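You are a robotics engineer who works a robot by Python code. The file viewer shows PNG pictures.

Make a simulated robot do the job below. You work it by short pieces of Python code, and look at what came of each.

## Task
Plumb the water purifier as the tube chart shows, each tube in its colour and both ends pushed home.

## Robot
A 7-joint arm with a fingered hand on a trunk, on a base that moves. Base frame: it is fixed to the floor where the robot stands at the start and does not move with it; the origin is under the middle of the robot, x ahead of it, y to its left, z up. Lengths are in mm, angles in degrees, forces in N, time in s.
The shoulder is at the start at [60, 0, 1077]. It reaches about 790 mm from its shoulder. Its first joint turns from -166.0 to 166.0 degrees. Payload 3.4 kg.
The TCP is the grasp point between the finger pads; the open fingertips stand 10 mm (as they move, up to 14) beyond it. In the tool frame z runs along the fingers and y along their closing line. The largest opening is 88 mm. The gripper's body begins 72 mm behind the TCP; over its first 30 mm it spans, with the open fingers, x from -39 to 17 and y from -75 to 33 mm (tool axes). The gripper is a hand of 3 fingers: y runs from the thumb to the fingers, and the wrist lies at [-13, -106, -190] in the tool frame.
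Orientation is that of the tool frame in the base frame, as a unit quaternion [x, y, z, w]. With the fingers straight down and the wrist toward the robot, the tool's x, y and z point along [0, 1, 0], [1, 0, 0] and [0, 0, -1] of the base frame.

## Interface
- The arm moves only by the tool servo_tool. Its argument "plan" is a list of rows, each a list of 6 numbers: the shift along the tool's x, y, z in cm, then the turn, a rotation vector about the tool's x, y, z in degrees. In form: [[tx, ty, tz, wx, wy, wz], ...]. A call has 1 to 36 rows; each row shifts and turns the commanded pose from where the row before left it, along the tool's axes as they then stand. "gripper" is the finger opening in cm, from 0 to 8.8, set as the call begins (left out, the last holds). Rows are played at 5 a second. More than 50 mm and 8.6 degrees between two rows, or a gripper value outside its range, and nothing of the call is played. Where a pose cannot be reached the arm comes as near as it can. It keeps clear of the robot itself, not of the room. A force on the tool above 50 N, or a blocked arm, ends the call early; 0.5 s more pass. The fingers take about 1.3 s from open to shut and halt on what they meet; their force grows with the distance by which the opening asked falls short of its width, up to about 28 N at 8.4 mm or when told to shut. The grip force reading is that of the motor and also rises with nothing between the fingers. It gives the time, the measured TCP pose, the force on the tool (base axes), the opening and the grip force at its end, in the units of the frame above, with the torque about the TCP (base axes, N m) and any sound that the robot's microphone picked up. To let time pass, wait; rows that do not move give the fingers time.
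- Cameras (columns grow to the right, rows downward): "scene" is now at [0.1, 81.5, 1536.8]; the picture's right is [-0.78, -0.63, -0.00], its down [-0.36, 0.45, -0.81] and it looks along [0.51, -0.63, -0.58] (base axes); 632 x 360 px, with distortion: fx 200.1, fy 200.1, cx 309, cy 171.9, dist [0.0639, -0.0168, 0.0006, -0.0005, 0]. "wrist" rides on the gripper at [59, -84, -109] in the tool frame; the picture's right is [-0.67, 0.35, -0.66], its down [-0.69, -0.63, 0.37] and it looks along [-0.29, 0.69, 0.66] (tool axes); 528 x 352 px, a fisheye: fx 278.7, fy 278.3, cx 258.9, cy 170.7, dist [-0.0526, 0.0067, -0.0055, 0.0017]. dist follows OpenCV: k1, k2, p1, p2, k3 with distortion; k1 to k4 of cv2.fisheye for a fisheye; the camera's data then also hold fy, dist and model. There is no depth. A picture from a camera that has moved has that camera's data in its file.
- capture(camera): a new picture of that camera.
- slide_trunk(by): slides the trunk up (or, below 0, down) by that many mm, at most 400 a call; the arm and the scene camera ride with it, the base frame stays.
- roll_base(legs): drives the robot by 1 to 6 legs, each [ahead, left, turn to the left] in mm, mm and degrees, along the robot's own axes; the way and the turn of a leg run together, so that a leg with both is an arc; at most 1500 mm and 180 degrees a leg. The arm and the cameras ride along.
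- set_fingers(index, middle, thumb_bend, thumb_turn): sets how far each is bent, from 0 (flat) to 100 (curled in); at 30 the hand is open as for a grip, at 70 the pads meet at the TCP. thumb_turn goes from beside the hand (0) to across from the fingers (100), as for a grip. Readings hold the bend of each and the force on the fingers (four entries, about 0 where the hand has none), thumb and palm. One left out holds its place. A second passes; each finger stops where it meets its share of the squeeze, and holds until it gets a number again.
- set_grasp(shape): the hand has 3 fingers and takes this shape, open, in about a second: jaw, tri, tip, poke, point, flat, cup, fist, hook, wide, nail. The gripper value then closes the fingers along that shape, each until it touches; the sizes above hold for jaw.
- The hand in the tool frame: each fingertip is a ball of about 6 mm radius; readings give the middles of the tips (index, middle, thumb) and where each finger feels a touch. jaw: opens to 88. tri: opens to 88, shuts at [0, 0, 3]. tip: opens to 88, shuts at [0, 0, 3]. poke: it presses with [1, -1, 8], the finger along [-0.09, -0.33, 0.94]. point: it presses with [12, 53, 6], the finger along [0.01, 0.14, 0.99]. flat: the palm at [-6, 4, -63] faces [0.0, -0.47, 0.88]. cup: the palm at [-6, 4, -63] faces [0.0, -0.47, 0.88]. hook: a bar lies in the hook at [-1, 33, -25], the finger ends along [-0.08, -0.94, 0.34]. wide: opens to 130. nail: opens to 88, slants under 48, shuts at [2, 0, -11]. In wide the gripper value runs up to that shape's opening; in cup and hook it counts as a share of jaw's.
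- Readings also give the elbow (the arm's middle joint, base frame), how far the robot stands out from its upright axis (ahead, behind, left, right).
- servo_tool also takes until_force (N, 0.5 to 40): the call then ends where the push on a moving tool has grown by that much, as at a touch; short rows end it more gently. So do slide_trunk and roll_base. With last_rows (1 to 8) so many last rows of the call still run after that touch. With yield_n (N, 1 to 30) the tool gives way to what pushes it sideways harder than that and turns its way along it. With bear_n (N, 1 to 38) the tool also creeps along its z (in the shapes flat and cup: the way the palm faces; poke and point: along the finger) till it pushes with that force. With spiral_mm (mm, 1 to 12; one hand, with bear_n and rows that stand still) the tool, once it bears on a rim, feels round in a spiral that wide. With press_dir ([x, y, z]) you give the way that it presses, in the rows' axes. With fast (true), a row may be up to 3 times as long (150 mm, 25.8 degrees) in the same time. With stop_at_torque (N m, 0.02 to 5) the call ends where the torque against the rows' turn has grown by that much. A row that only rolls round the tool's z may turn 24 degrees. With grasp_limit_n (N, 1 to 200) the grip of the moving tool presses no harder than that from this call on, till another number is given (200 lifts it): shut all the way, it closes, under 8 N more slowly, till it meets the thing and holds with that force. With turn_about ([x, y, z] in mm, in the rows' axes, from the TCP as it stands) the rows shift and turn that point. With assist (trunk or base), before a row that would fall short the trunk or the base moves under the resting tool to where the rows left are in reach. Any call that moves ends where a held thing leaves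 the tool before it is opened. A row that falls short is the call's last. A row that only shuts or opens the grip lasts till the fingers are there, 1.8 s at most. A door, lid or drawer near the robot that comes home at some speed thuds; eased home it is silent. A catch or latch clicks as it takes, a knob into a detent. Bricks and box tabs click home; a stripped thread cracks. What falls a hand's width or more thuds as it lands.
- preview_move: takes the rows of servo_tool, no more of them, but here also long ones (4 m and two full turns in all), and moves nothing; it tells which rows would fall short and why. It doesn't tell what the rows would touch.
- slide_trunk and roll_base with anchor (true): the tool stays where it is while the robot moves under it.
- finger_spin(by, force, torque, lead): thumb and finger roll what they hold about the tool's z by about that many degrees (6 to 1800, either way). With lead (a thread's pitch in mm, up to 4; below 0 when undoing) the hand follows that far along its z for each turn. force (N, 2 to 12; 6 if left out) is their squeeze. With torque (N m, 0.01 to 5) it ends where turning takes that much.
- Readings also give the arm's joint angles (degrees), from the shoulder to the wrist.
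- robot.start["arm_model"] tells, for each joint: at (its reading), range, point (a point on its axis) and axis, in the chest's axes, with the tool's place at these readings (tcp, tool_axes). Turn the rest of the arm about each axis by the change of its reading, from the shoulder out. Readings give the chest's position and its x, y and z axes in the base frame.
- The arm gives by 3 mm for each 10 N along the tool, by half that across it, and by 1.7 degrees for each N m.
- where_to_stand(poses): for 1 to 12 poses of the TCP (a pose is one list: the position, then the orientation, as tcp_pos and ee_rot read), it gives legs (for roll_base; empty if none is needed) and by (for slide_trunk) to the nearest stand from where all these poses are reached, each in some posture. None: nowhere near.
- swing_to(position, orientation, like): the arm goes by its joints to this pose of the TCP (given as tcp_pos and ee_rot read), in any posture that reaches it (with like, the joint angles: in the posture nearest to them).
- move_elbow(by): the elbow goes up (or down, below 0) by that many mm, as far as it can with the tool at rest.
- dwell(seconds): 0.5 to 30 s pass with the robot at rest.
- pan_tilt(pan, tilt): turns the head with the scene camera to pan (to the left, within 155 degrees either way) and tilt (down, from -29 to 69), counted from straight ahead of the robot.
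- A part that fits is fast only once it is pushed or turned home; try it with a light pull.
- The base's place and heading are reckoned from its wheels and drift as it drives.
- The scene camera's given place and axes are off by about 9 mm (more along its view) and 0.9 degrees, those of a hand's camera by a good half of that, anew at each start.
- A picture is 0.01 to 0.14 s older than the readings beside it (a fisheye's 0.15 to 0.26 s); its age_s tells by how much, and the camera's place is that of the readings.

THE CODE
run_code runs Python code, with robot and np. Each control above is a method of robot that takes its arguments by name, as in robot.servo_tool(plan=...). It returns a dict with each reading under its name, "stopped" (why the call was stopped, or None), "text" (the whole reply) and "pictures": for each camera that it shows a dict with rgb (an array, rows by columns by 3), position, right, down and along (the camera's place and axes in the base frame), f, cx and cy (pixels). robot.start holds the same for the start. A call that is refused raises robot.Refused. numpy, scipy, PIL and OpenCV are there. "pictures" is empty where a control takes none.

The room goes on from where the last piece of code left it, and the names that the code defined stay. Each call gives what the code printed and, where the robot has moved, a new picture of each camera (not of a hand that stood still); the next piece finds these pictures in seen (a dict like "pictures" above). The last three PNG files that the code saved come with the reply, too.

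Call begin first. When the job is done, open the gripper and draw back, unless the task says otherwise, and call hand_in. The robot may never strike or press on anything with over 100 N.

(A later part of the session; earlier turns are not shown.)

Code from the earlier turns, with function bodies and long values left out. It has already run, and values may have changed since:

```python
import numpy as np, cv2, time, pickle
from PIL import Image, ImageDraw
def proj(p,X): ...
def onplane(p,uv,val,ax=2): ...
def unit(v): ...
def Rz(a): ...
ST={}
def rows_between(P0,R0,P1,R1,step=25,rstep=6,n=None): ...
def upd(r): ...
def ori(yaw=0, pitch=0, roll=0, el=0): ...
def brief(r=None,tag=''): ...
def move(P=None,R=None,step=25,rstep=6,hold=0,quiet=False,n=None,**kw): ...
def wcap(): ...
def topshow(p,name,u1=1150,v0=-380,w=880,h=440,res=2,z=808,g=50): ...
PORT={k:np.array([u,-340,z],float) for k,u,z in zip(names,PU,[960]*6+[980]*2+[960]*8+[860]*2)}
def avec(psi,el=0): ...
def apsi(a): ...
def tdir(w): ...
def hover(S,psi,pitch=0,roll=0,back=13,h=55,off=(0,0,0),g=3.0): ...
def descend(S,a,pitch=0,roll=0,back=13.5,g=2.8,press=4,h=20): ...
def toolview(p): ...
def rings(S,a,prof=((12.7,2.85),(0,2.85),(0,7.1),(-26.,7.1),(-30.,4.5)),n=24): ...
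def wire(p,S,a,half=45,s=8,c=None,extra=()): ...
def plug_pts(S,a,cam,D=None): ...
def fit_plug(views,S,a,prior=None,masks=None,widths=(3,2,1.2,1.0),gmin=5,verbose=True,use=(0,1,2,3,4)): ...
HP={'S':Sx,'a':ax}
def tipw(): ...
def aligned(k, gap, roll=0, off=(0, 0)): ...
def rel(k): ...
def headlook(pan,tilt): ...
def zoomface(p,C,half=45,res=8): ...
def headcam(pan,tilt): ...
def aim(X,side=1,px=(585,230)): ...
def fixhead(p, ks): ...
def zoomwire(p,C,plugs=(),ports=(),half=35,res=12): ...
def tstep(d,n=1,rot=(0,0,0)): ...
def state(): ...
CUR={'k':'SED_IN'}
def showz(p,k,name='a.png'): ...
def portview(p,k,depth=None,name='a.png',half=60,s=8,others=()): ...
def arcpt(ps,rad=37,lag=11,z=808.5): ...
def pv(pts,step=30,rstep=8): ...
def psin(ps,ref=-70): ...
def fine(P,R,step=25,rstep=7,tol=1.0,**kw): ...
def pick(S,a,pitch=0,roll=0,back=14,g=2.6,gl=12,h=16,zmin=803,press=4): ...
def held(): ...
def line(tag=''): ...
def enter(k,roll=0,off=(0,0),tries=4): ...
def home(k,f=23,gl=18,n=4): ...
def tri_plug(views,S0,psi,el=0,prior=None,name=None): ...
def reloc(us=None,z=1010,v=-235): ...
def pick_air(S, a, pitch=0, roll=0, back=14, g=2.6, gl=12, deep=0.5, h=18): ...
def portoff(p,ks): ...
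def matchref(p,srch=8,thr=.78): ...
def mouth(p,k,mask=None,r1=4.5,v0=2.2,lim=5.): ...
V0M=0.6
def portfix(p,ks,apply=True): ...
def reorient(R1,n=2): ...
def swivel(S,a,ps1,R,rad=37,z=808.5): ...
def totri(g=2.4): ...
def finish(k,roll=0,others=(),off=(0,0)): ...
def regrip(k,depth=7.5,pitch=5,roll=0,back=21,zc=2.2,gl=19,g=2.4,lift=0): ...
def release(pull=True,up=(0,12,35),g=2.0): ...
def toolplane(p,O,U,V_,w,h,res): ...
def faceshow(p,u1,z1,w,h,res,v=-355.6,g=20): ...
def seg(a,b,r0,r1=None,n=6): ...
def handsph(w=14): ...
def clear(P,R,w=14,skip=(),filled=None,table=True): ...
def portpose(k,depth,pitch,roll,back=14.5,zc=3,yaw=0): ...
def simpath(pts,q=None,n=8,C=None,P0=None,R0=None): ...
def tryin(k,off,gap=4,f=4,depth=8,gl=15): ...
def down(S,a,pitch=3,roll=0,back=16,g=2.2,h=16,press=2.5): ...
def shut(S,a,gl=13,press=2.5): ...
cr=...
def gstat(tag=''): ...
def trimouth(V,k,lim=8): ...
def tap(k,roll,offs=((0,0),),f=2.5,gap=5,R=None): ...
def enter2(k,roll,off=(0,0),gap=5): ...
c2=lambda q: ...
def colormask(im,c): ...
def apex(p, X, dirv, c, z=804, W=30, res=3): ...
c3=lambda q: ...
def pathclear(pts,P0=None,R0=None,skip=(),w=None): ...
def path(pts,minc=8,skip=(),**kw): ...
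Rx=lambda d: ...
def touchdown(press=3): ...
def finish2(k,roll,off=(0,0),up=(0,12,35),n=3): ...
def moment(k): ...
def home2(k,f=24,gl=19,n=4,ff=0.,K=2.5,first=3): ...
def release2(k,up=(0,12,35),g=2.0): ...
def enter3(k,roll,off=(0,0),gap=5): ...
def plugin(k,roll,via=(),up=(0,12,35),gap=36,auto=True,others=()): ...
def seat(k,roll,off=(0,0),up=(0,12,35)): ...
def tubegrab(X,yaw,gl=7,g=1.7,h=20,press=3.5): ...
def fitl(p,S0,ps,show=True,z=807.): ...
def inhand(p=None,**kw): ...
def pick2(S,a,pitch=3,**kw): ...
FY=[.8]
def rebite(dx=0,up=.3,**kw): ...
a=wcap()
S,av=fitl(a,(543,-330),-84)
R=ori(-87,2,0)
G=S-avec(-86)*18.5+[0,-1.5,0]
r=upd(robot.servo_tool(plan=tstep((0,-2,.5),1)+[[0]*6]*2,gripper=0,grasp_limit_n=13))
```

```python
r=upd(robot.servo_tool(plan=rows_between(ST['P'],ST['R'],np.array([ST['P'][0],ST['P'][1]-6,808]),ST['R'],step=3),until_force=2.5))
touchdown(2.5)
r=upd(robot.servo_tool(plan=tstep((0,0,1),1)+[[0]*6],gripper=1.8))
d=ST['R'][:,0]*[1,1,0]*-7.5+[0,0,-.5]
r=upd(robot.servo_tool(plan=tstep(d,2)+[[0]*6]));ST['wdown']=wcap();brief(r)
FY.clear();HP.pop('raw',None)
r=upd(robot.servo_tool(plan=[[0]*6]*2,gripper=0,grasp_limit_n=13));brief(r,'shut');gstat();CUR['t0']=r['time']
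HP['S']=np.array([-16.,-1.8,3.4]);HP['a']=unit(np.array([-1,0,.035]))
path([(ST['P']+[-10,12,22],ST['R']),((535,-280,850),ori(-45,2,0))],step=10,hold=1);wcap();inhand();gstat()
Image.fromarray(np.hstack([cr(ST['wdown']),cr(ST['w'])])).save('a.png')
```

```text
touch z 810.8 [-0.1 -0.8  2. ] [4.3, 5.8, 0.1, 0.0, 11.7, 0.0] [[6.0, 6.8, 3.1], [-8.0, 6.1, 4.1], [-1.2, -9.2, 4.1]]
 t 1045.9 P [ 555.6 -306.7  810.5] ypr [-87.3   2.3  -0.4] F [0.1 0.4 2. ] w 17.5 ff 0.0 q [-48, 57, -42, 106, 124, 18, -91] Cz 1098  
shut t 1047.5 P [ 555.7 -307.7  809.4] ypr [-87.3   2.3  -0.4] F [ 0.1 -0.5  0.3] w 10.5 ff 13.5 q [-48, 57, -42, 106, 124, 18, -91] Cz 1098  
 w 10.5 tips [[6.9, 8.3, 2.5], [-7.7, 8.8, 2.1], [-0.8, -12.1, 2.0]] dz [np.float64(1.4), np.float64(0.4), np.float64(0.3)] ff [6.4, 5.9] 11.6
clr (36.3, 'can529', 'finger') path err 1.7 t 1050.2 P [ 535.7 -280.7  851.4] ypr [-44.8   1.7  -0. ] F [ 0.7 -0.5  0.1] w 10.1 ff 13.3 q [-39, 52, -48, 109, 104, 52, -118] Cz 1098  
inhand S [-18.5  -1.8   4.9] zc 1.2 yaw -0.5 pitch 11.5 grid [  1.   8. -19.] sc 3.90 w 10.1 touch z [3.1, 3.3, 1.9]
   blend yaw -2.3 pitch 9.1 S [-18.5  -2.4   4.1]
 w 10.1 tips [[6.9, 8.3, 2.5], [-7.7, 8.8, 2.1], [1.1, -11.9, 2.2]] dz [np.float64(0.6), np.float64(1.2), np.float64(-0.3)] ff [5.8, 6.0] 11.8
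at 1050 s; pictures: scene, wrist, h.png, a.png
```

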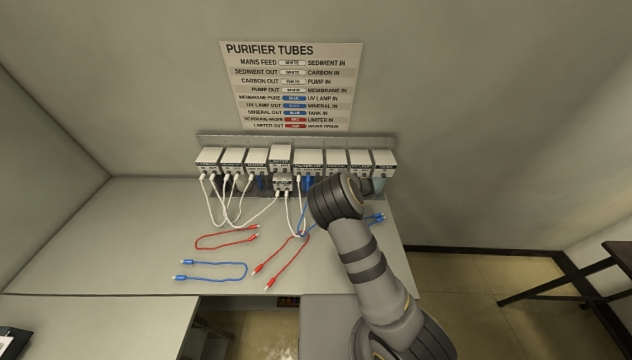

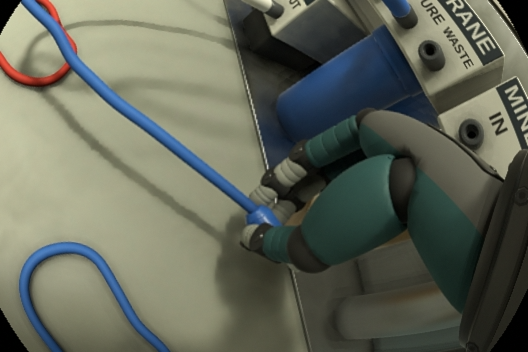

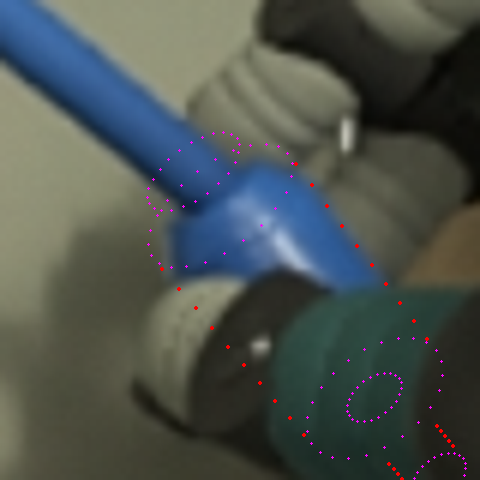

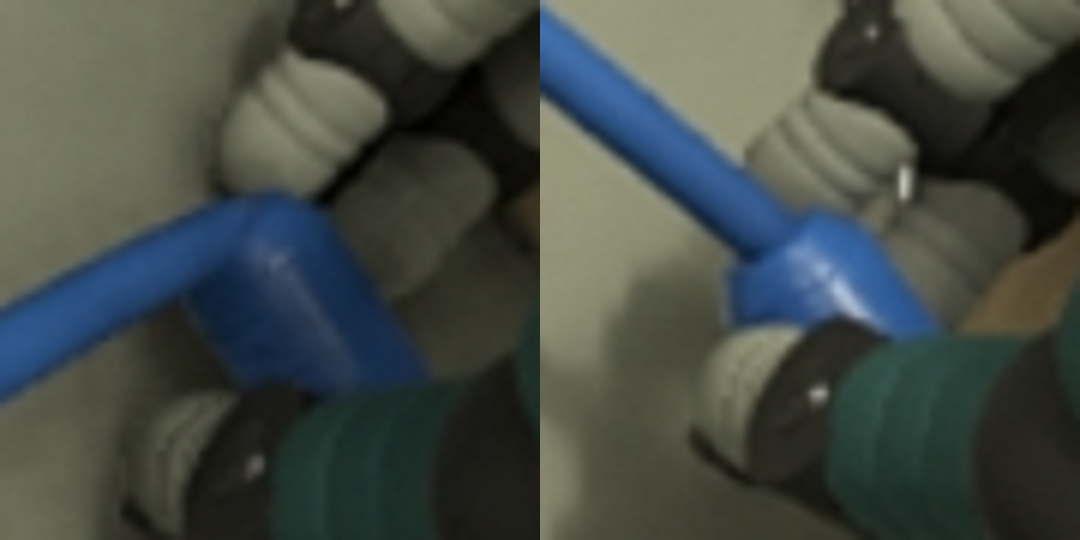

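```python
pt=toolview(ST['wrist']);ft=np.array(ST['r']['fingertips']);yc=((ft[0,1]+ft[1,1])/2+ft[2,1])/2
def tv(p,S,a,box=(235,190,315,280),s=9):
    im=Image.fromarray(np.clip((p['rgb']/255.)**.7*255,0,255).astype(np.uint8)).crop(box).resize(((box[2]-box[0])*s,(box[3]-box[1])*s),Image.BICUBIC);d=ImageDraw.Draw(im)
    for u in (proj(p,plug_pts(S,a,p['position'])[0])+.5-box[:2])*s:d.ellipse([u[0]-2,u[1]-2,u[0]+2,u[1]+2],fill=(255,0,255))
    return np.array(im)
def mk(sx,zc,yw,pi,yc=yc):
    a_=unit(np.array([-1,np.tan(np.radians(yw)),np.tan(np.radians(pi))]));return np.array([0,yc,zc])+a_*(sx/a_[0]),a_
Image.fromarray(np.hstack([tv(pt,*mk(-22,2.6,-3,4)),tv(pt,*mk(-22,2.6,-4,7))])).save('a.png');print(yc)
```

```text
-1.6749999999999998
at 1050 s; pictures: a.png
```

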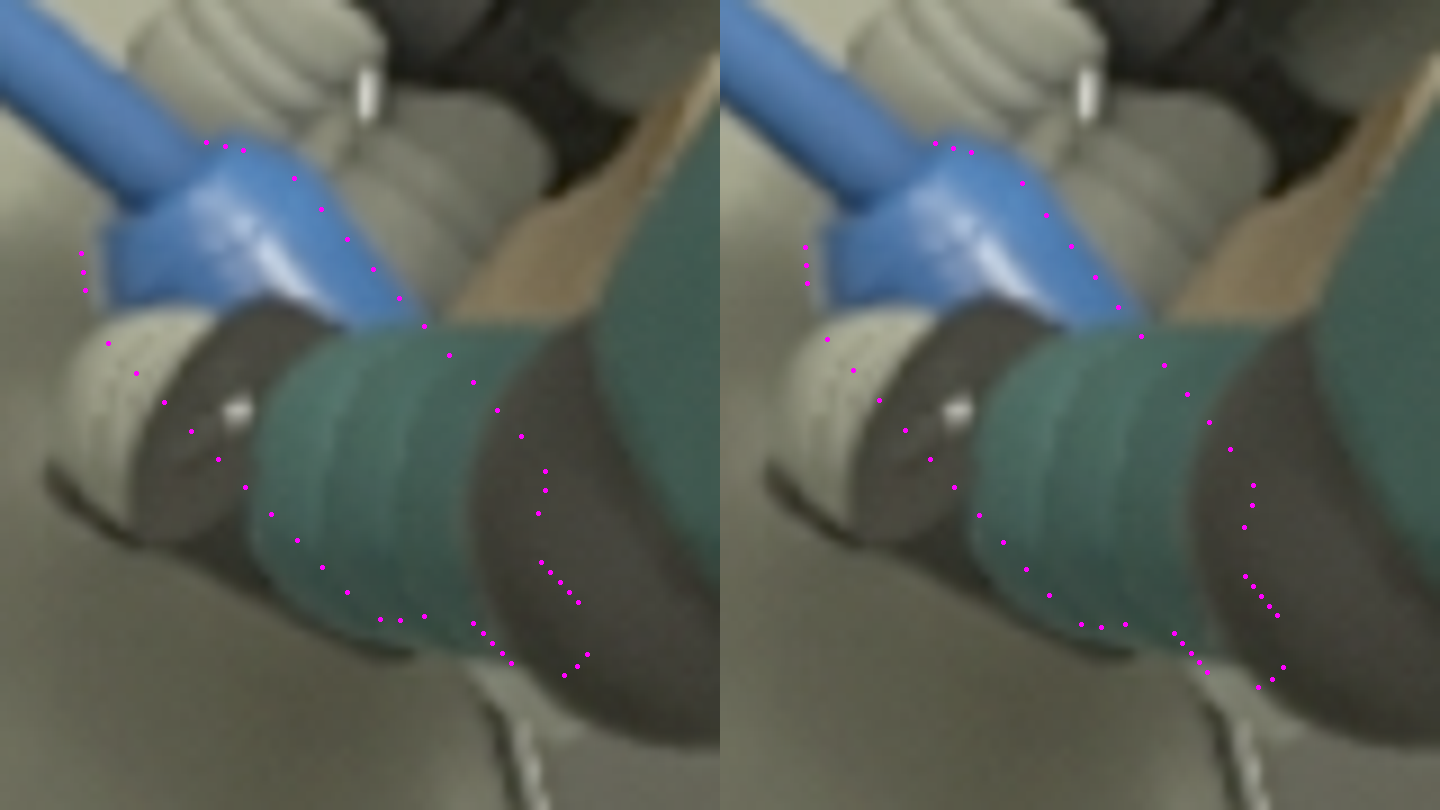

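```python
HP['S'],HP['a']=mk(-22.5,1.4,-4,9);HPm=(HP['S'].copy(),HP['a'].copy())
k='UV_IN';CUR['k']=k
pts=[((490,-255,900),ori(-15,5,0)),((460,-255,960),ori(0,8,0)),aligned(k,38,0)]
print(clear(*aligned(k,-16,0),skip=[k]))
if pv(pts+[aligned(k,-16,0)]):
    path(pts,step=18,hold=1);gstat();p=wcap();z=portfix(p,[k],apply=False);portview(p,k,-rel(k)[1],half=90,s=4,name='b.png',others=('UV_OUT',))
    Image.fromarray(tv(toolview(ST['wrist']),*HPm)).save('a.png')
```

```text
[(15.4, 'UV_OUT', 'thumb'), (22.6, 'head394', 'finger'), (23.7, 'MIN_OUT', 'finger')]
every row is in reach
clr (39.4, 'MIN_IN', 'palm') path err 1.2 t 1052.9 P [ 454.4 -265.3  960.6] ypr [3.8 8.9 0.3] F [ 0.4 -0.4 -0.7] w 10.2 ff 13.0 q [-24, 47, -56, 91, 73, 88, -145] Cz 1099  
 w 10.2 tips [[7.2, 9.6, 3.0], [-7.7, 8.8, 2.1], [1.1, -11.9, 2.2]] dz [np.float64(0.1), np.float64(1.1), np.float64(-0.2)] ff [5.9, 5.9] 11.8
portfix [('UV_IN', 0.8, [-1.3, -1.0])] -> [-1.8  1.  -0.2]
at 1053 s; pictures: scene, wrist, b.png, a.png
```

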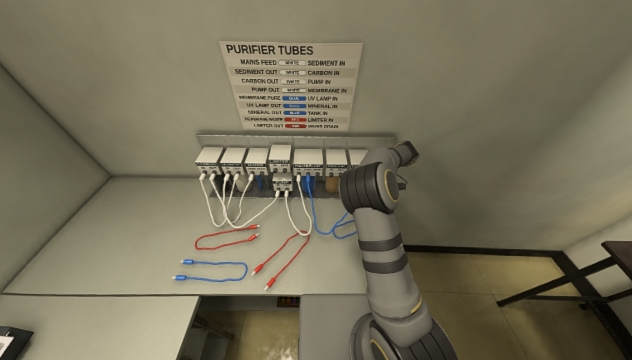

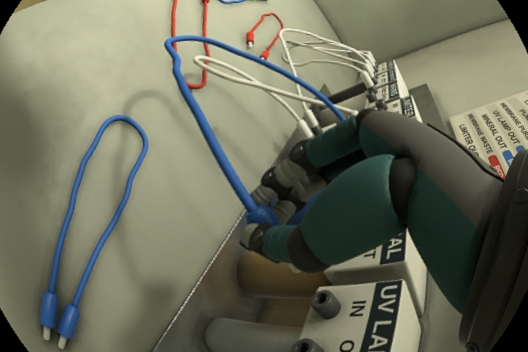

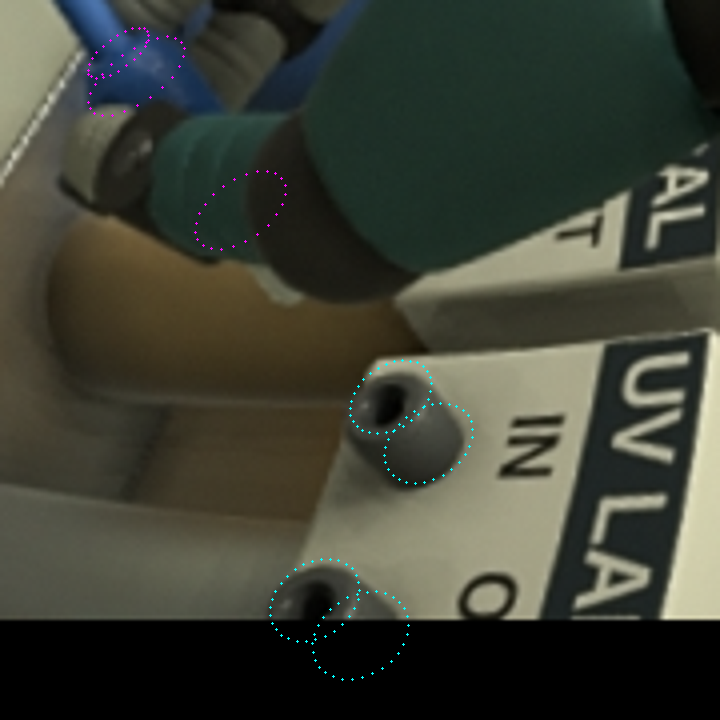

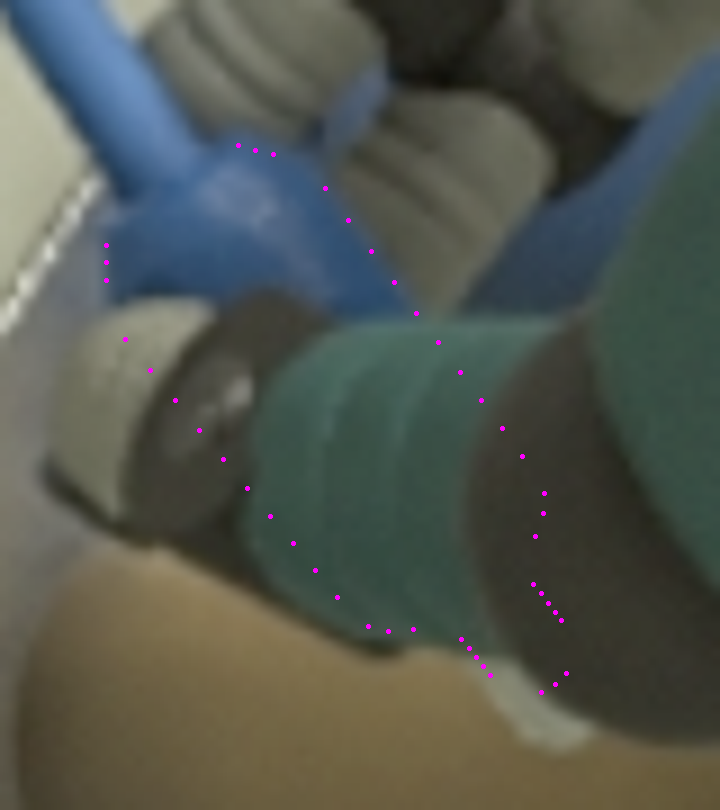

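```python
def seat(k,roll,off=(0,0),up=(0,12,35),gap=6.5):
    ok=enter3(k,roll,off,gap=gap);print('entered',ok);gstat()
    if ok:ok=home2(k,f=23,gl=18,n=4,ff=1.5);print('snap',ok);gstat()
    if ok:release2(k,up)
    else:p=wcap();print(rel(k));portview(p,k,-rel(k)[1],half=80,s=5);Image.fromarray(tv(toolview(ST['wrist']),HP['S'],HP['a'])).save('h.png')
    return ok
ok=seat(k,0,(z[0],z[2]),gap=7.5)
```

```text
pre t 1054.8 tip [-1.2  7.9  1.2] F [0.2 0.  1. ] T [-0.01 -0.02 -0.01] w 10.2 x [7.2, -7.7, 1.1]  
in  t 1056.8 tip [-2.8  1.8 -1.4] F [ 0.5  0.7 -1.3] T [-0.01  0.01 -0.02] w 10.2 x [7.7, -7.7, 2.0] stopped in row 7: the force on the tool  
adj [ 0.3  0.  -0.8] t 1057.8 tip [-2.4  1.  -1.3] F [1.  2.6 0.1] T [-0.01  0.01 -0.01] w 10.2 x [7.7, -7.7, 2.0]  
entered False
 w 10.2 tips [[7.7, 10.7, 3.7], [-7.7, 8.8, 2.1], [2.0, -11.6, 2.4]] dz [np.float64(-1.9), np.float64(1.3), np.float64(0.1)] ff [6.9, 5.4] 11.6
[-2.4  1.  -1.3]
at 1058 s; pictures: scene, wrist, a.png, h.png
```

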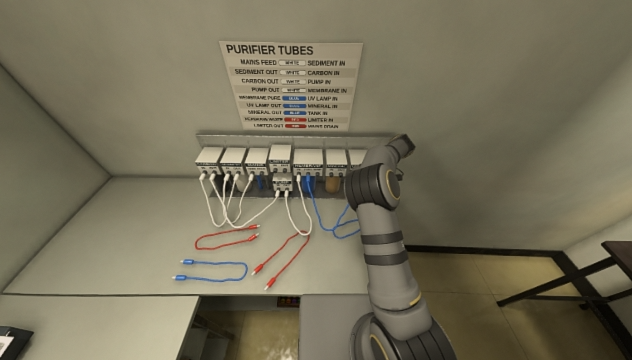

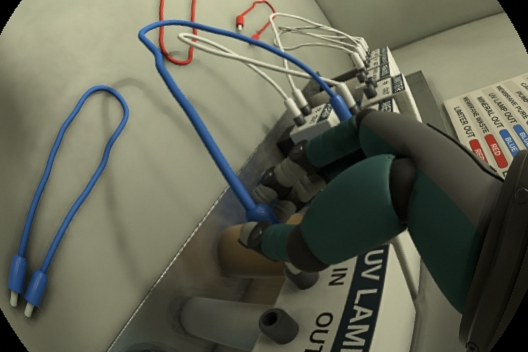

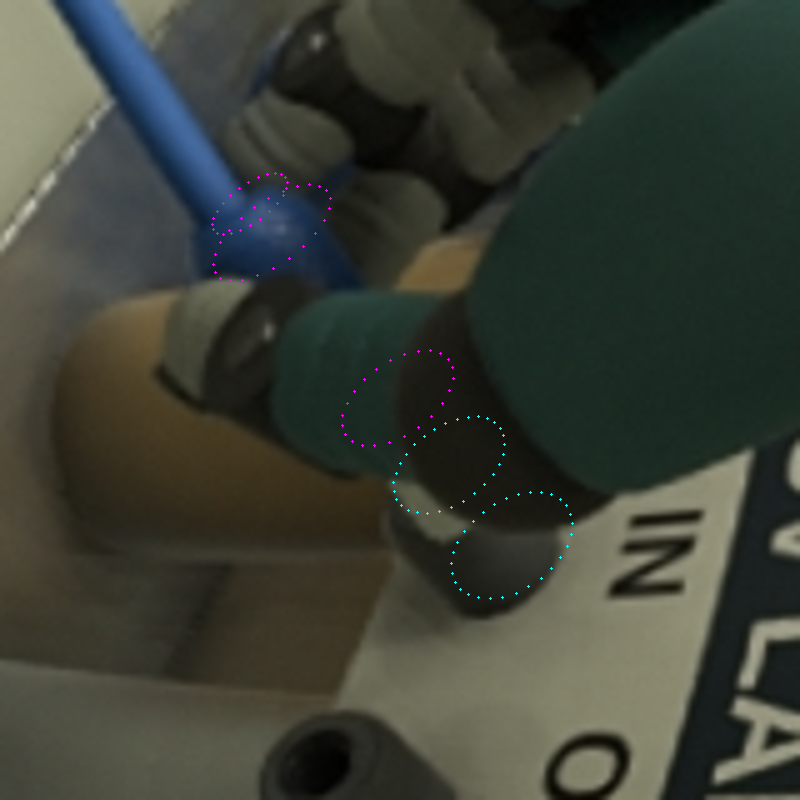

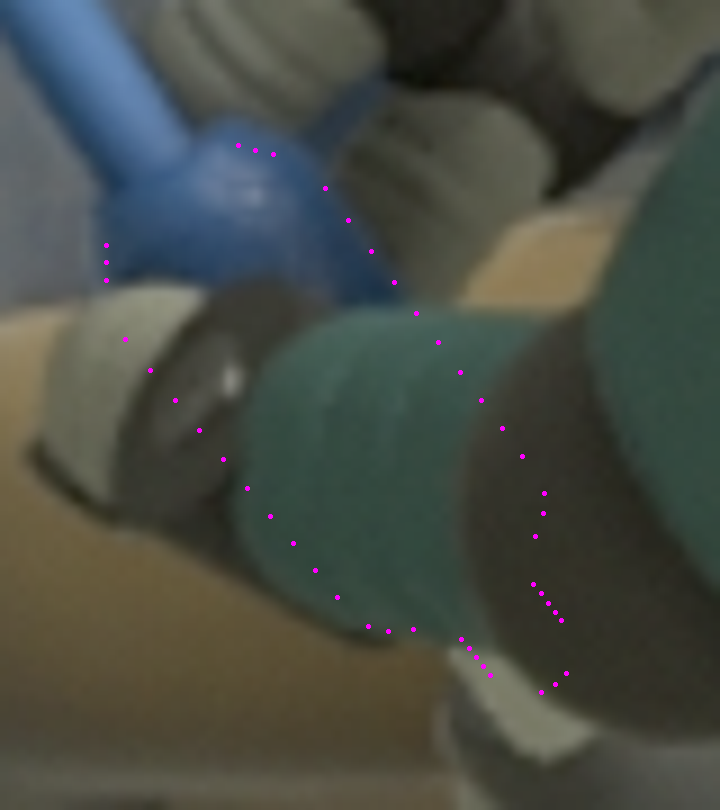

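```python
p=ST['w'];tp=proj(p,tipw())+np.array([2.4,6.4])
hm_=mouth(p,'UV_OUT',v0=V0M,lim=6.5);print(hm_)
zz=portfix(p,['UV_OUT'],apply=False)
zz=z if zz is None else zz
for dv in (0,1.5):
    X=onplane(p,tp,PORT[k][1]+zz[1]+dv,1);print(dv,'tip rel. to the real mouth',(X-PORT[k]-zz).round(1),'in tool',((X-ST['P'])@ST['R']).round(1))
print(HP['S']+HP['a']*15.9)
```

```text
(array([269.94, 318.48]), np.float32(0.92519265))
portfix [('UV_OUT', 0.93, [-2.5, -0.5])] -> [-2.6  0.4 -0.1]
0 tip rel. to the real mouth [-4.3  0.   2. ] in tool [-35.8  -8.7   3.9]
1.5 tip rel. to the real mouth [-5.5  1.5  3.3] in tool [-34.5  -9.8   2.4]
[-38.17  -4.34   7.45]
at 1058 s; pictures: none, as the robot has not moved
```

```python
move(ST['P']+[0,9,0],step=5,quiet=True)
HP['S'],HP['a']=mk(-22.5,1.9,-10,3.2,yc=-2.0);print(HP['S']+HP['a']*15.9)
print(clear(*aligned(k,-16,0),skip=[k]))
ok=seat(k,0,(-2.2,-.2),gap=8)
```

```text
[-38.13  -8.72   4.03]
[(13.6, 'UV_OUT', 'thumb'), (20.0, 'head394', 'thumb'), (23.6, 'head489', 'finger')]
pre t 1060.2 tip [-2.   8.3 -0.6] F [-0.3  0.1  0.5] T [-0.01 -0.    0.  ] w 10.2 x [7.7, -7.7, 2.0]  
in  t 1062.3 tip [-1.9  1.5 -0.6] F [ 0.6  1.4 -2.1] T [0.02 0.01 0.01] w 10.2 x [7.7, -7.7, 2.0] stopped in row 8: the force on the tool  
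adj [ 0.4  0.  -1.3] t 1063.2 tip [-1.6  0.8 -1. ] F [-0.   3.2  0.1] T [ 0.02 -0.02 -0.01] w 10.2 x [7.7, -8.4, 2.0]  
entered False
 w 10.2 tips [[7.7, 10.7, 3.7], [-8.4, 8.0, 2.8], [2.0, -11.6, 2.4]] dz [np.float64(-0.8), np.float64(0.1), np.float64(-1.0)] ff [7.1, 5.1] 11.5
[-1.6  0.8 -1. ]
at 1063 s; pictures: scene, wrist, a.png, h.png
```

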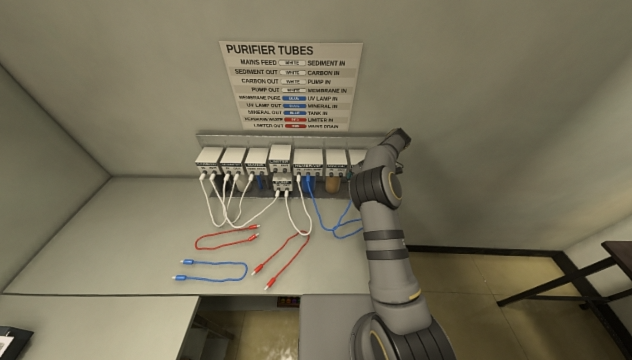

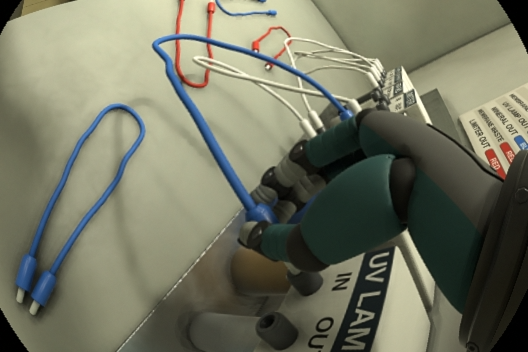

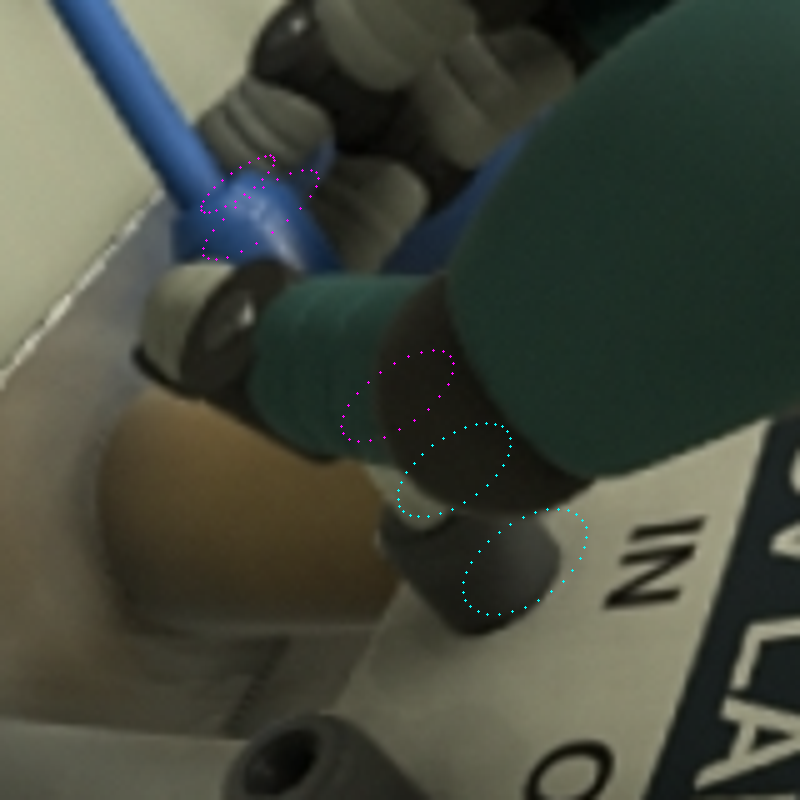

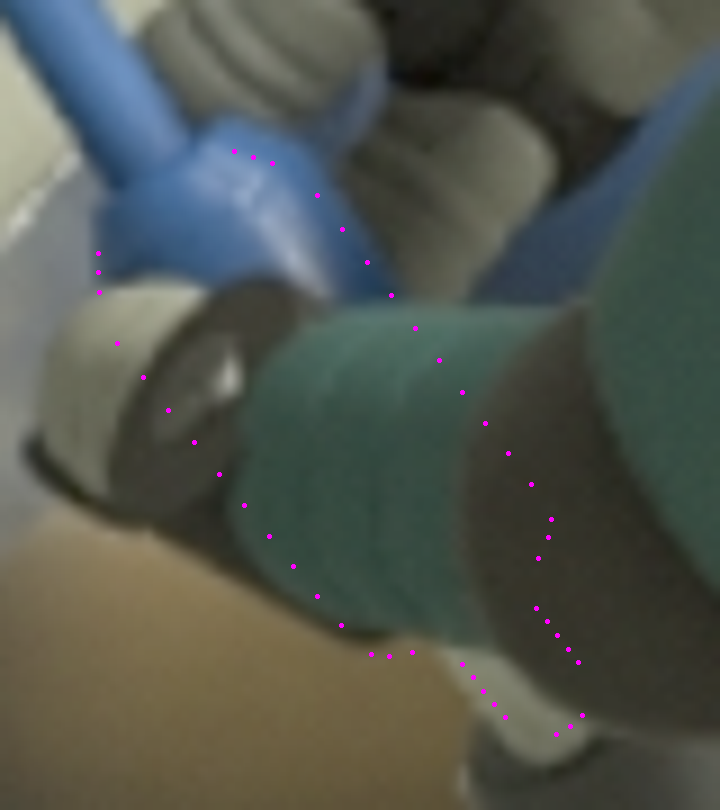

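```python
p=ST['w'];tp=np.array([235,190])+np.array([572,728])/9-.5
zz=portfix(p,['UV_OUT'],apply=False)
for dv in (0,1.5):
    X=onplane(p,tp,PORT[k][1]+zz[1]+dv,1);print(dv,'tip rel. to the real mouth',(X-PORT[k]-zz).round(1),'in tool',((X-ST['P'])@ST['R']).round(1))
im=Image.fromarray(np.clip((p['rgb']/255.)**.55*255,0,255).astype(np.uint8)).crop((255,245,335,345)).resize((800,1000),Image.BICUBIC);d=ImageDraw.Draw(im)
for kk in (k,'UV_OUT'):
    for r_ in rings(PORT[kk]+zz,np.array([0,-1.,0]),((-1.5,7.3),(-.6,4.2),(15.,8.3)),n=30):
        for u in (proj(p,r_)+.5-[255,245])*10:d.ellipse([u[0]-1.5,u[1]-1.5,u[0]+1.5,u[1]+1.5],fill=(0,255,255))
im.save('a.png')
```

```text
portfix [('UV_OUT', 0.73, [-2.5, -2.3])] -> [-3.5  1.6 -0.2]
0 tip rel. to the real mouth [-3.   0.   1.1] in tool [-33.4 -12.9   1.8]
1.5 tip rel. to the real mouth [-4.6  1.5  2.9] in tool [-31.8 -14.2  -0.1]
at 1063 s; pictures: a.png
```

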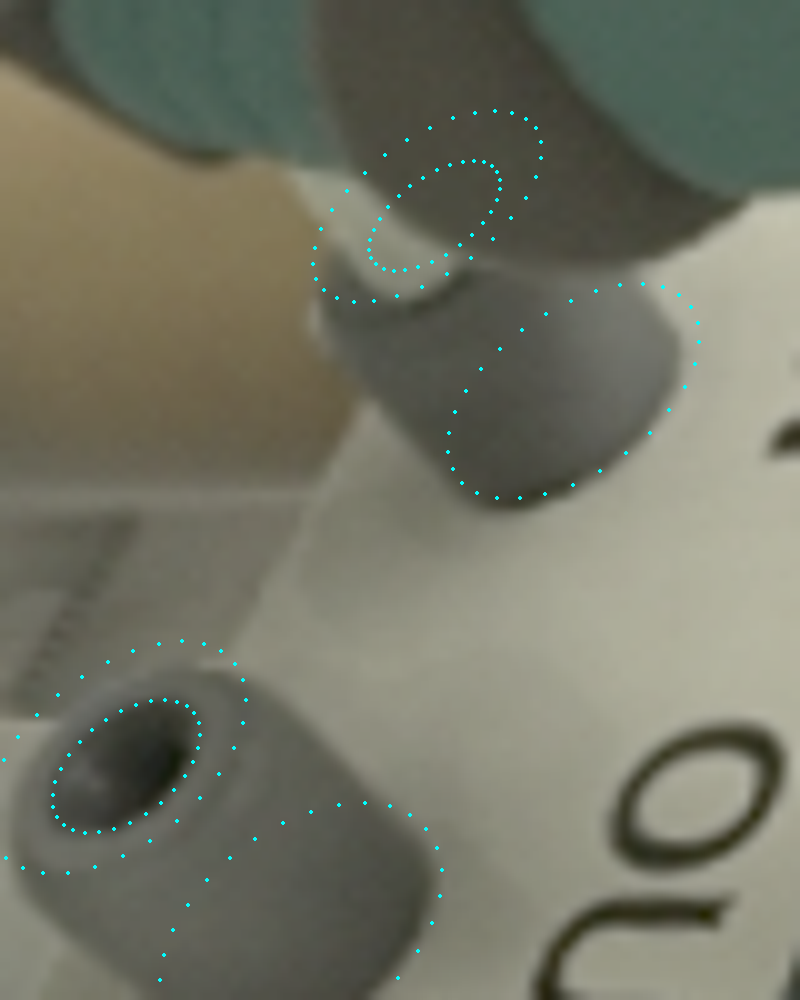

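```python
tipT=np.array([-34.2,-12.2,2.4]);HP['a']=unit(tipT-np.array([0,-2,1.9]));HP['S']=tipT-HP['a']*15.9;print(HP['S'],HP['a'])
r=upd(robot.servo_tool(plan=tstep((0,4,0),1)+[[0]*6]))
R1=Rz(3)@ST['R'];Xt=ST['P']+ST['R']@tipT+[2.9,0,-1.1]
print(apsi(ST['R']@HP['a']),apsi(R1@HP['a']))
r=upd(robot.servo_tool(plan=rows_between(ST['P'],ST['R'],Xt-R1@tipT,R1,n=2)+[[0]*6]));line('shift');w1=wcap()
r=upd(robot.servo_tool(plan=tstep((0,-10,0),8),until_force=3));line('in')
r=upd(robot.servo_tool(plan=[[0]*6]*3,bear_n=4,press_dir=tdir([0,-1,0])));line('bear');gstat();w2=wcap()
zm=lambda p:np.array(Image.fromarray(np.clip((p['rgb']/255.)**.55*255,0,255).astype(np.uint8)).crop((235,195,335,345)).resize((600,900),Image.BICUBIC))
Image.fromarray(np.hstack([zm(w1),zm(w2)])).save('a.png')
```

```text
[-18.96  -7.66   2.18] [-0.96 -0.29  0.01]
(np.float64(-6.747006869891151), np.float64(2.3105272592267703)) (np.float64(-3.7470068698911527), np.float64(2.31052725922677))
shift t 1064.5 tip [-4.1  7.1 -1.4] F [-1.   0.  -0.3] T [0.   0.   0.01] w 10.2 x [7.7, -8.4, 2.0]  
in t 1066.5 tip [-3.1  0.3 -2.4] F [ 0.5  0.2 -0.4] T [0.07 0.01 0.03] w 10.2 x [7.7, -7.6, 2.0] stopped in row 8: the force on the tool  
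bear t 1067.3 tip [-2.6  0.1 -1.9] F [ 0.5  3.5 -0.9] T [-0.01 -0.01  0.  ] w 10.2 x [7.7, -7.6, 2.0]  
 w 10.2 tips [[7.7, 10.7, 3.7], [-7.6, 9.2, 2.7], [2.0, -11.6, 2.4]] dz [np.float64(-1.0), np.float64(0.3), np.float64(-0.4)] ff [6.7, 5.6] 11.6
at 1067 s; pictures: scene, wrist, a.png
```

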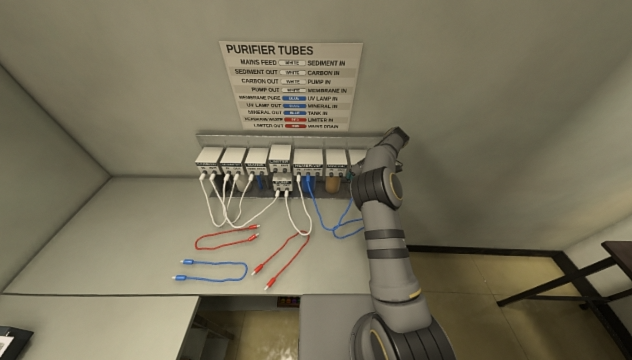

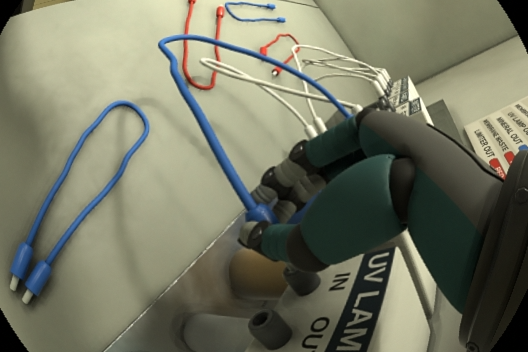

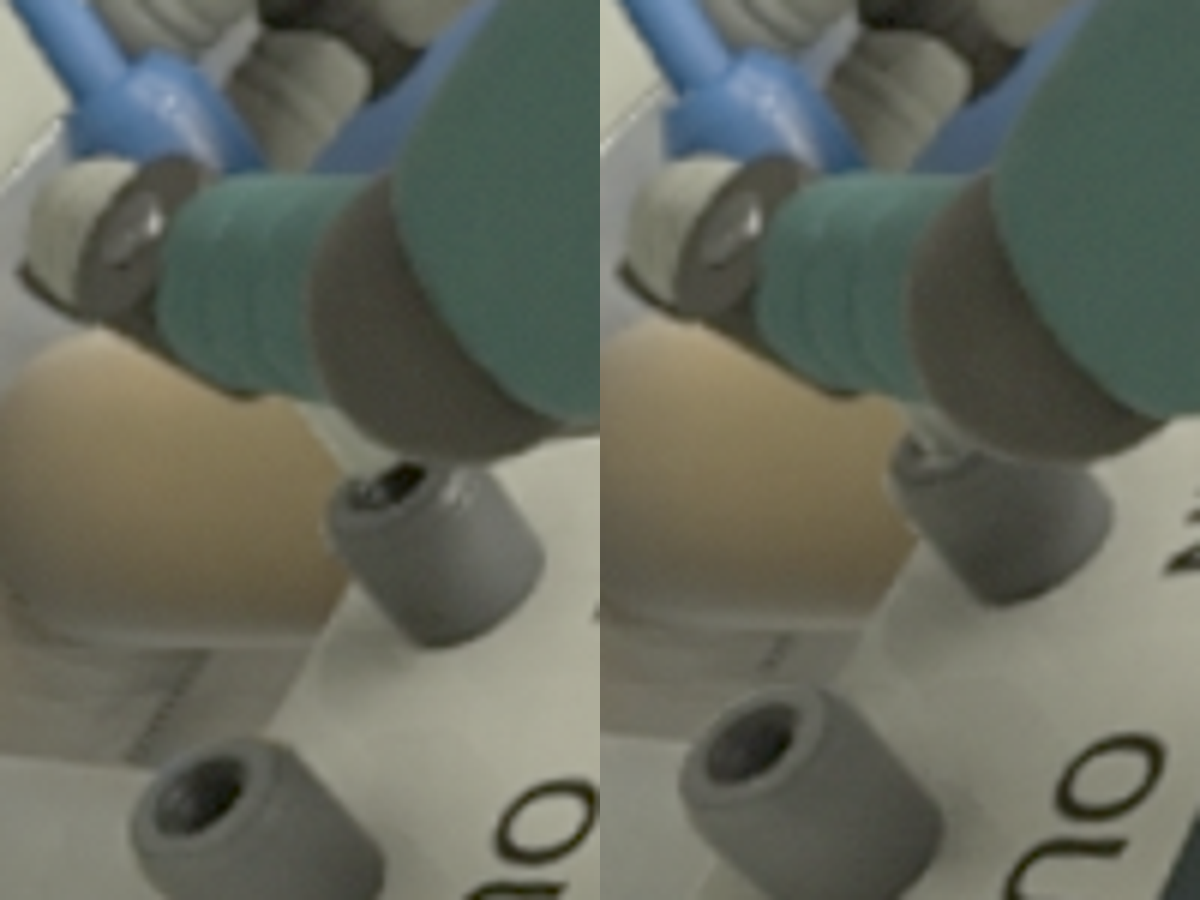

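```python
POFF={'d':np.array([-3.,1,-.5])}
def moment(k):
    r_=(ST['P']-(PORT[k]+POFF['d']+[0,-2,0]))/1000;return ST['T']+np.cross(r_,ST['F']),r_[1]
for f in (7,9):
    M,L=moment(k);r=upd(robot.servo_tool(plan=[[0]*6]*3,bear_n=f,press_dir=tdir([0,-1,0])));line('bear');print(moment(k)[0].round(2))
ok=False
if rel(k)[1]<-1.5:
    ok=home2(k,f=23,gl=18,n=4,ff=1.0);print('snap',ok);gstat()
if ok:release2(k)
else:Image.fromarray(zm(wcap())).save('a.png')
```

```text
bear t 1068.1 tip [-3.5 -0.6 -2.5] F [ 0.5  4.8 -0.6] T [ 0.02  0.01 -0.01] w 10.2 x [7.7, -7.6, 2.0]  
[ 0.    0.01 -0.01]
bear t 1069.0 tip [-2.1 -1.3 -2.8] F [2.1 7.7 0. ] T [ 0.   -0.02  0.02] w 10.3 x [6.9, -7.6, 3.4]  
[ 0.02 -0.02 -0.01]
at 1069 s; pictures: scene, wrist, a.png
```

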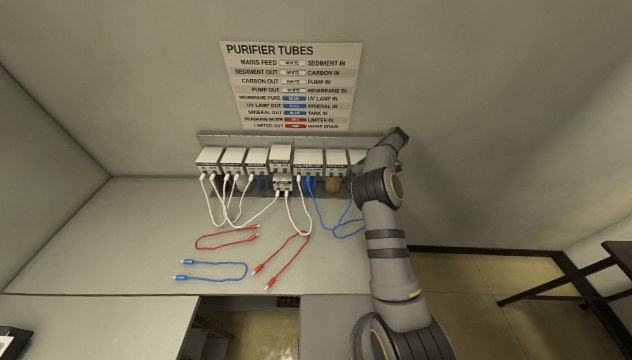

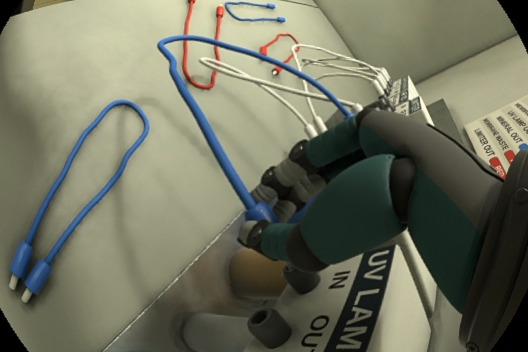

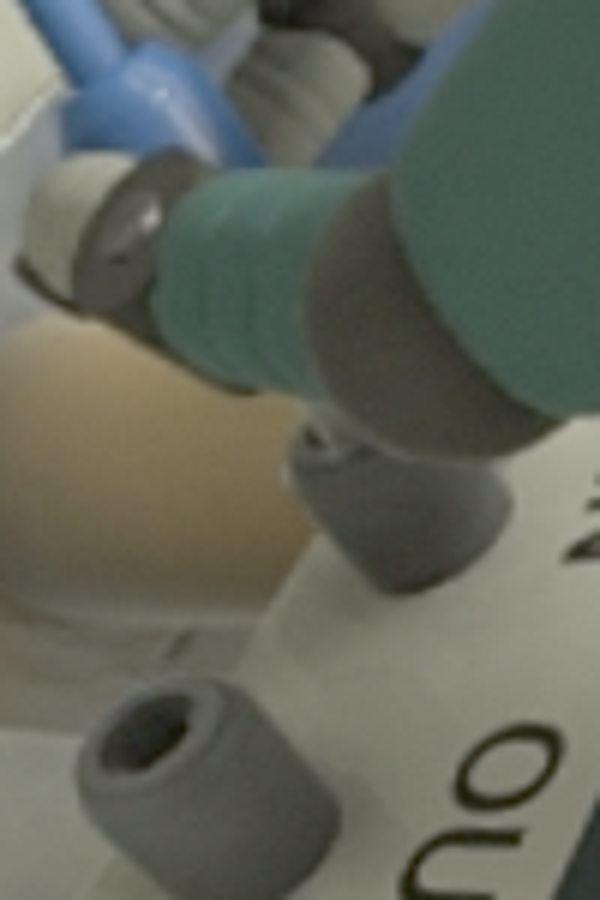

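```python
r=upd(robot.servo_tool(plan=tstep((1,0,0),1)+[[0]*6]*3,bear_n=11,press_dir=tdir([0,-1,0])));line('bear');print(moment(k)[0].round(2))
ok=False
if rel(k)[1]<-3:
    ok=home2(k,f=23,gl=18,n=4,ff=1.0);print('snap',ok);gstat()
if ok:release2(k)
else:Image.fromarray(zm(wcap())).save('a.png');gstat()
```

```text
bear t 1070.1 tip [-1.  -2.1 -2.1] F [ 0.6  8.4 -0.3] T [0.01 0.   0.01] w 10.3 x [6.9, -8.1, 3.4]  
[0.01 0.   0.04]
 w 10.3 tips [[6.9, 10.1, 4.2], [-8.1, 7.6, 2.9], [3.4, -11.2, 2.1]] dz [np.float64(-1.0), np.float64(1.0), np.float64(0.5)] ff [7.8, 4.8] 11.3
at 1070 s; pictures: scene, wrist, a.png
```

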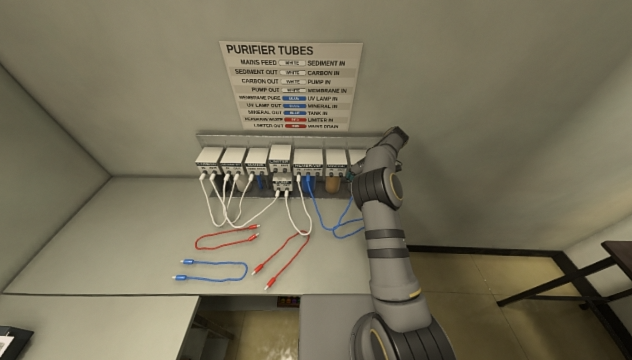

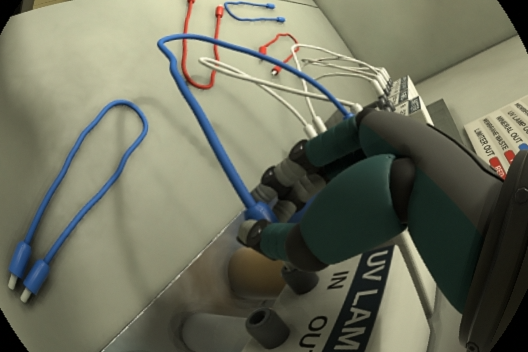

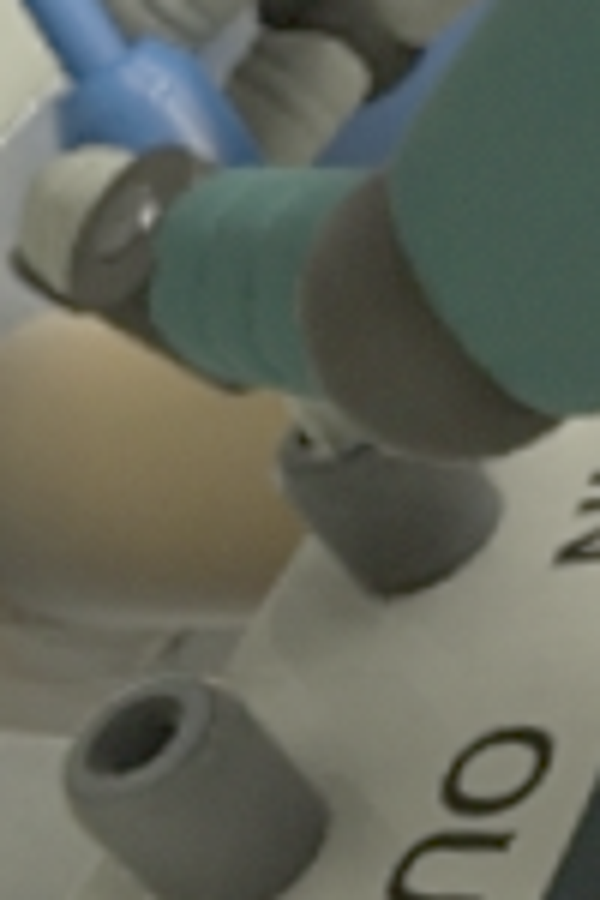

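```python
r=upd(robot.servo_tool(plan=tstep((0,1.5,0),1)))
Xt=ST['P']+ST['R']@tipT;R1=Rz(5)@ST['R']
print(clear(Xt-R1@tipT-[0,14,0],R1,skip=[k]))
r=upd(robot.servo_tool(plan=rows_between(ST['P'],ST['R'],Xt-R1@tipT+[-1,0,.5],R1,n=3)+[[0]*6]*2,bear_n=6,press_dir=tdir([0,-1,0])));line('yaw');print(moment(k)[0].round(2))
r=upd(robot.servo_tool(plan=[[0]*6]*3,bear_n=9,press_dir=tdir([0,-1,0])));line('bear');print(moment(k)[0].round(2))
Image.fromarray(zm(wcap())).save('a.png');gstat()
```

```text
[(7.8, 'UV_OUT', 'thumb'), (13.0, 'head394', 'thumb'), (24.0, 'MIN_OUT', 'finger')]
yaw t 1071.8 tip [-2.7 -3.8 -0.6] F [ 0.9  3.6 -1.3] T [-0.01 -0.02 -0.01] w 10.3 x [6.9, -8.3, 3.4]  
[-0.05 -0.02 -0.03]
bear t 1072.7 tip [-2.8 -4.3 -0.7] F [0.8 5.3 0.1] T [0.04 0.01 0.02] w 10.3 x [6.9, -8.3, 3.4]  
[0.04 0.01 0.  ]
 w 10.3 tips [[6.9, 10.1, 4.2], [-8.3, 8.7, 2.5], [3.4, -11.2, 2.1]] dz [np.float64(-1.0), np.float64(0.1), np.float64(-0.1)] ff [7.3, 5.8] 10.8
at 1073 s; pictures: scene, wrist, a.png
```

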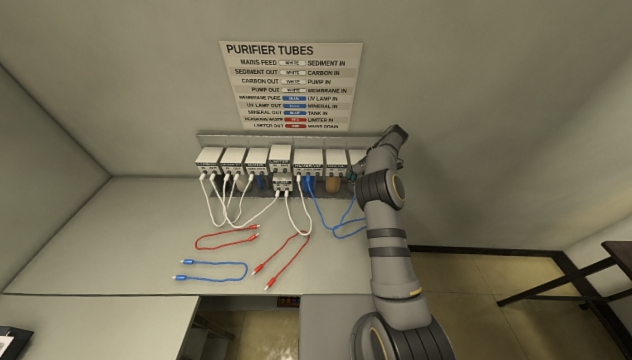

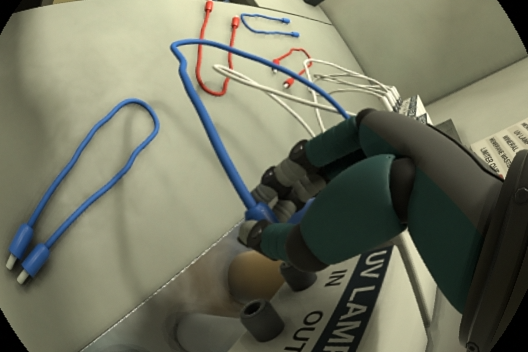

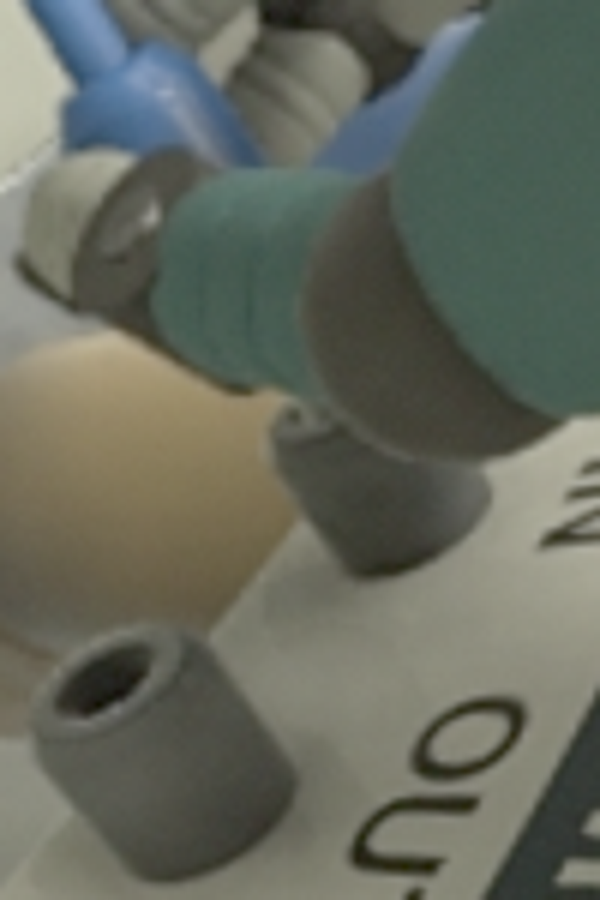

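```python
ok=home2(k,f=23,gl=18,n=3,ff=1.0);print('snap',ok);gstat()
if ok:release2(k)
else:Image.fromarray(zm(wcap())).save('a.png');gstat()
```

```text
push [-1.  -0.   0.5] t 1073.9 tip [-3.2 -7.3 -0.9] F [ 1.2 14.2  0.3] T [ 0.06 -0.05  0.05] w 6.9 x [9.4, -6.3, 4.7]  
    M [ 0.06 -0.05  0.03]
push [-0.4 -0.   0.9] t 1074.8 tip [ -3.2 -12.2   1.3] F [ 2.1 16.6 -0.7] T [ 0.04 -0.01  0.1 ] w 5.6 x [9.4, -4.8, 6.4]  
    M [-0.01 -0.01  0.07]
push [-1.2 -0.  -0.2] t 1075.8 tip [ -3.5 -14.6   0.3] F [ 3.  12.7  1.2] T [ 0.05 -0.01  0.07] w 5.4 x [9.4, -4.8, 6.4]  snap
    M [ 0.06 -0.01  0.02]
snap True
 w 5.4 tips [[9.4, 12.6, 5.2], [-4.8, 9.6, 3.5], [6.4, -8.9, 2.4]] dz [np.float64(-1.0), np.float64(0.0), np.float64(0.2)] ff [12.0, 12.8] 16.9
ease t 1076.4 tip [ -2.7 -14.6   1. ] F [ 1.7  7.3 -0.4] T [ 0.02 -0.02  0.05] w 5.3 x [7.8, -4.8, 6.2]  
pull t 1077.4 tip [ -3.9 -10.   -0. ] F [ 1.6 -3.8  1. ] T [0.01 0.03 0.02] w 5.2 x [8.1, -5.3, 3.6]  
open t 1079.0 tip [ -3.  -10.5   1.2] F [ 0.1  0.  -0.6] T [0.02 0.01 0.02] w 19.7 x [7.0, -6.9, 0.9]
at 1080 s; pictures: scene, wrist, a.png
```

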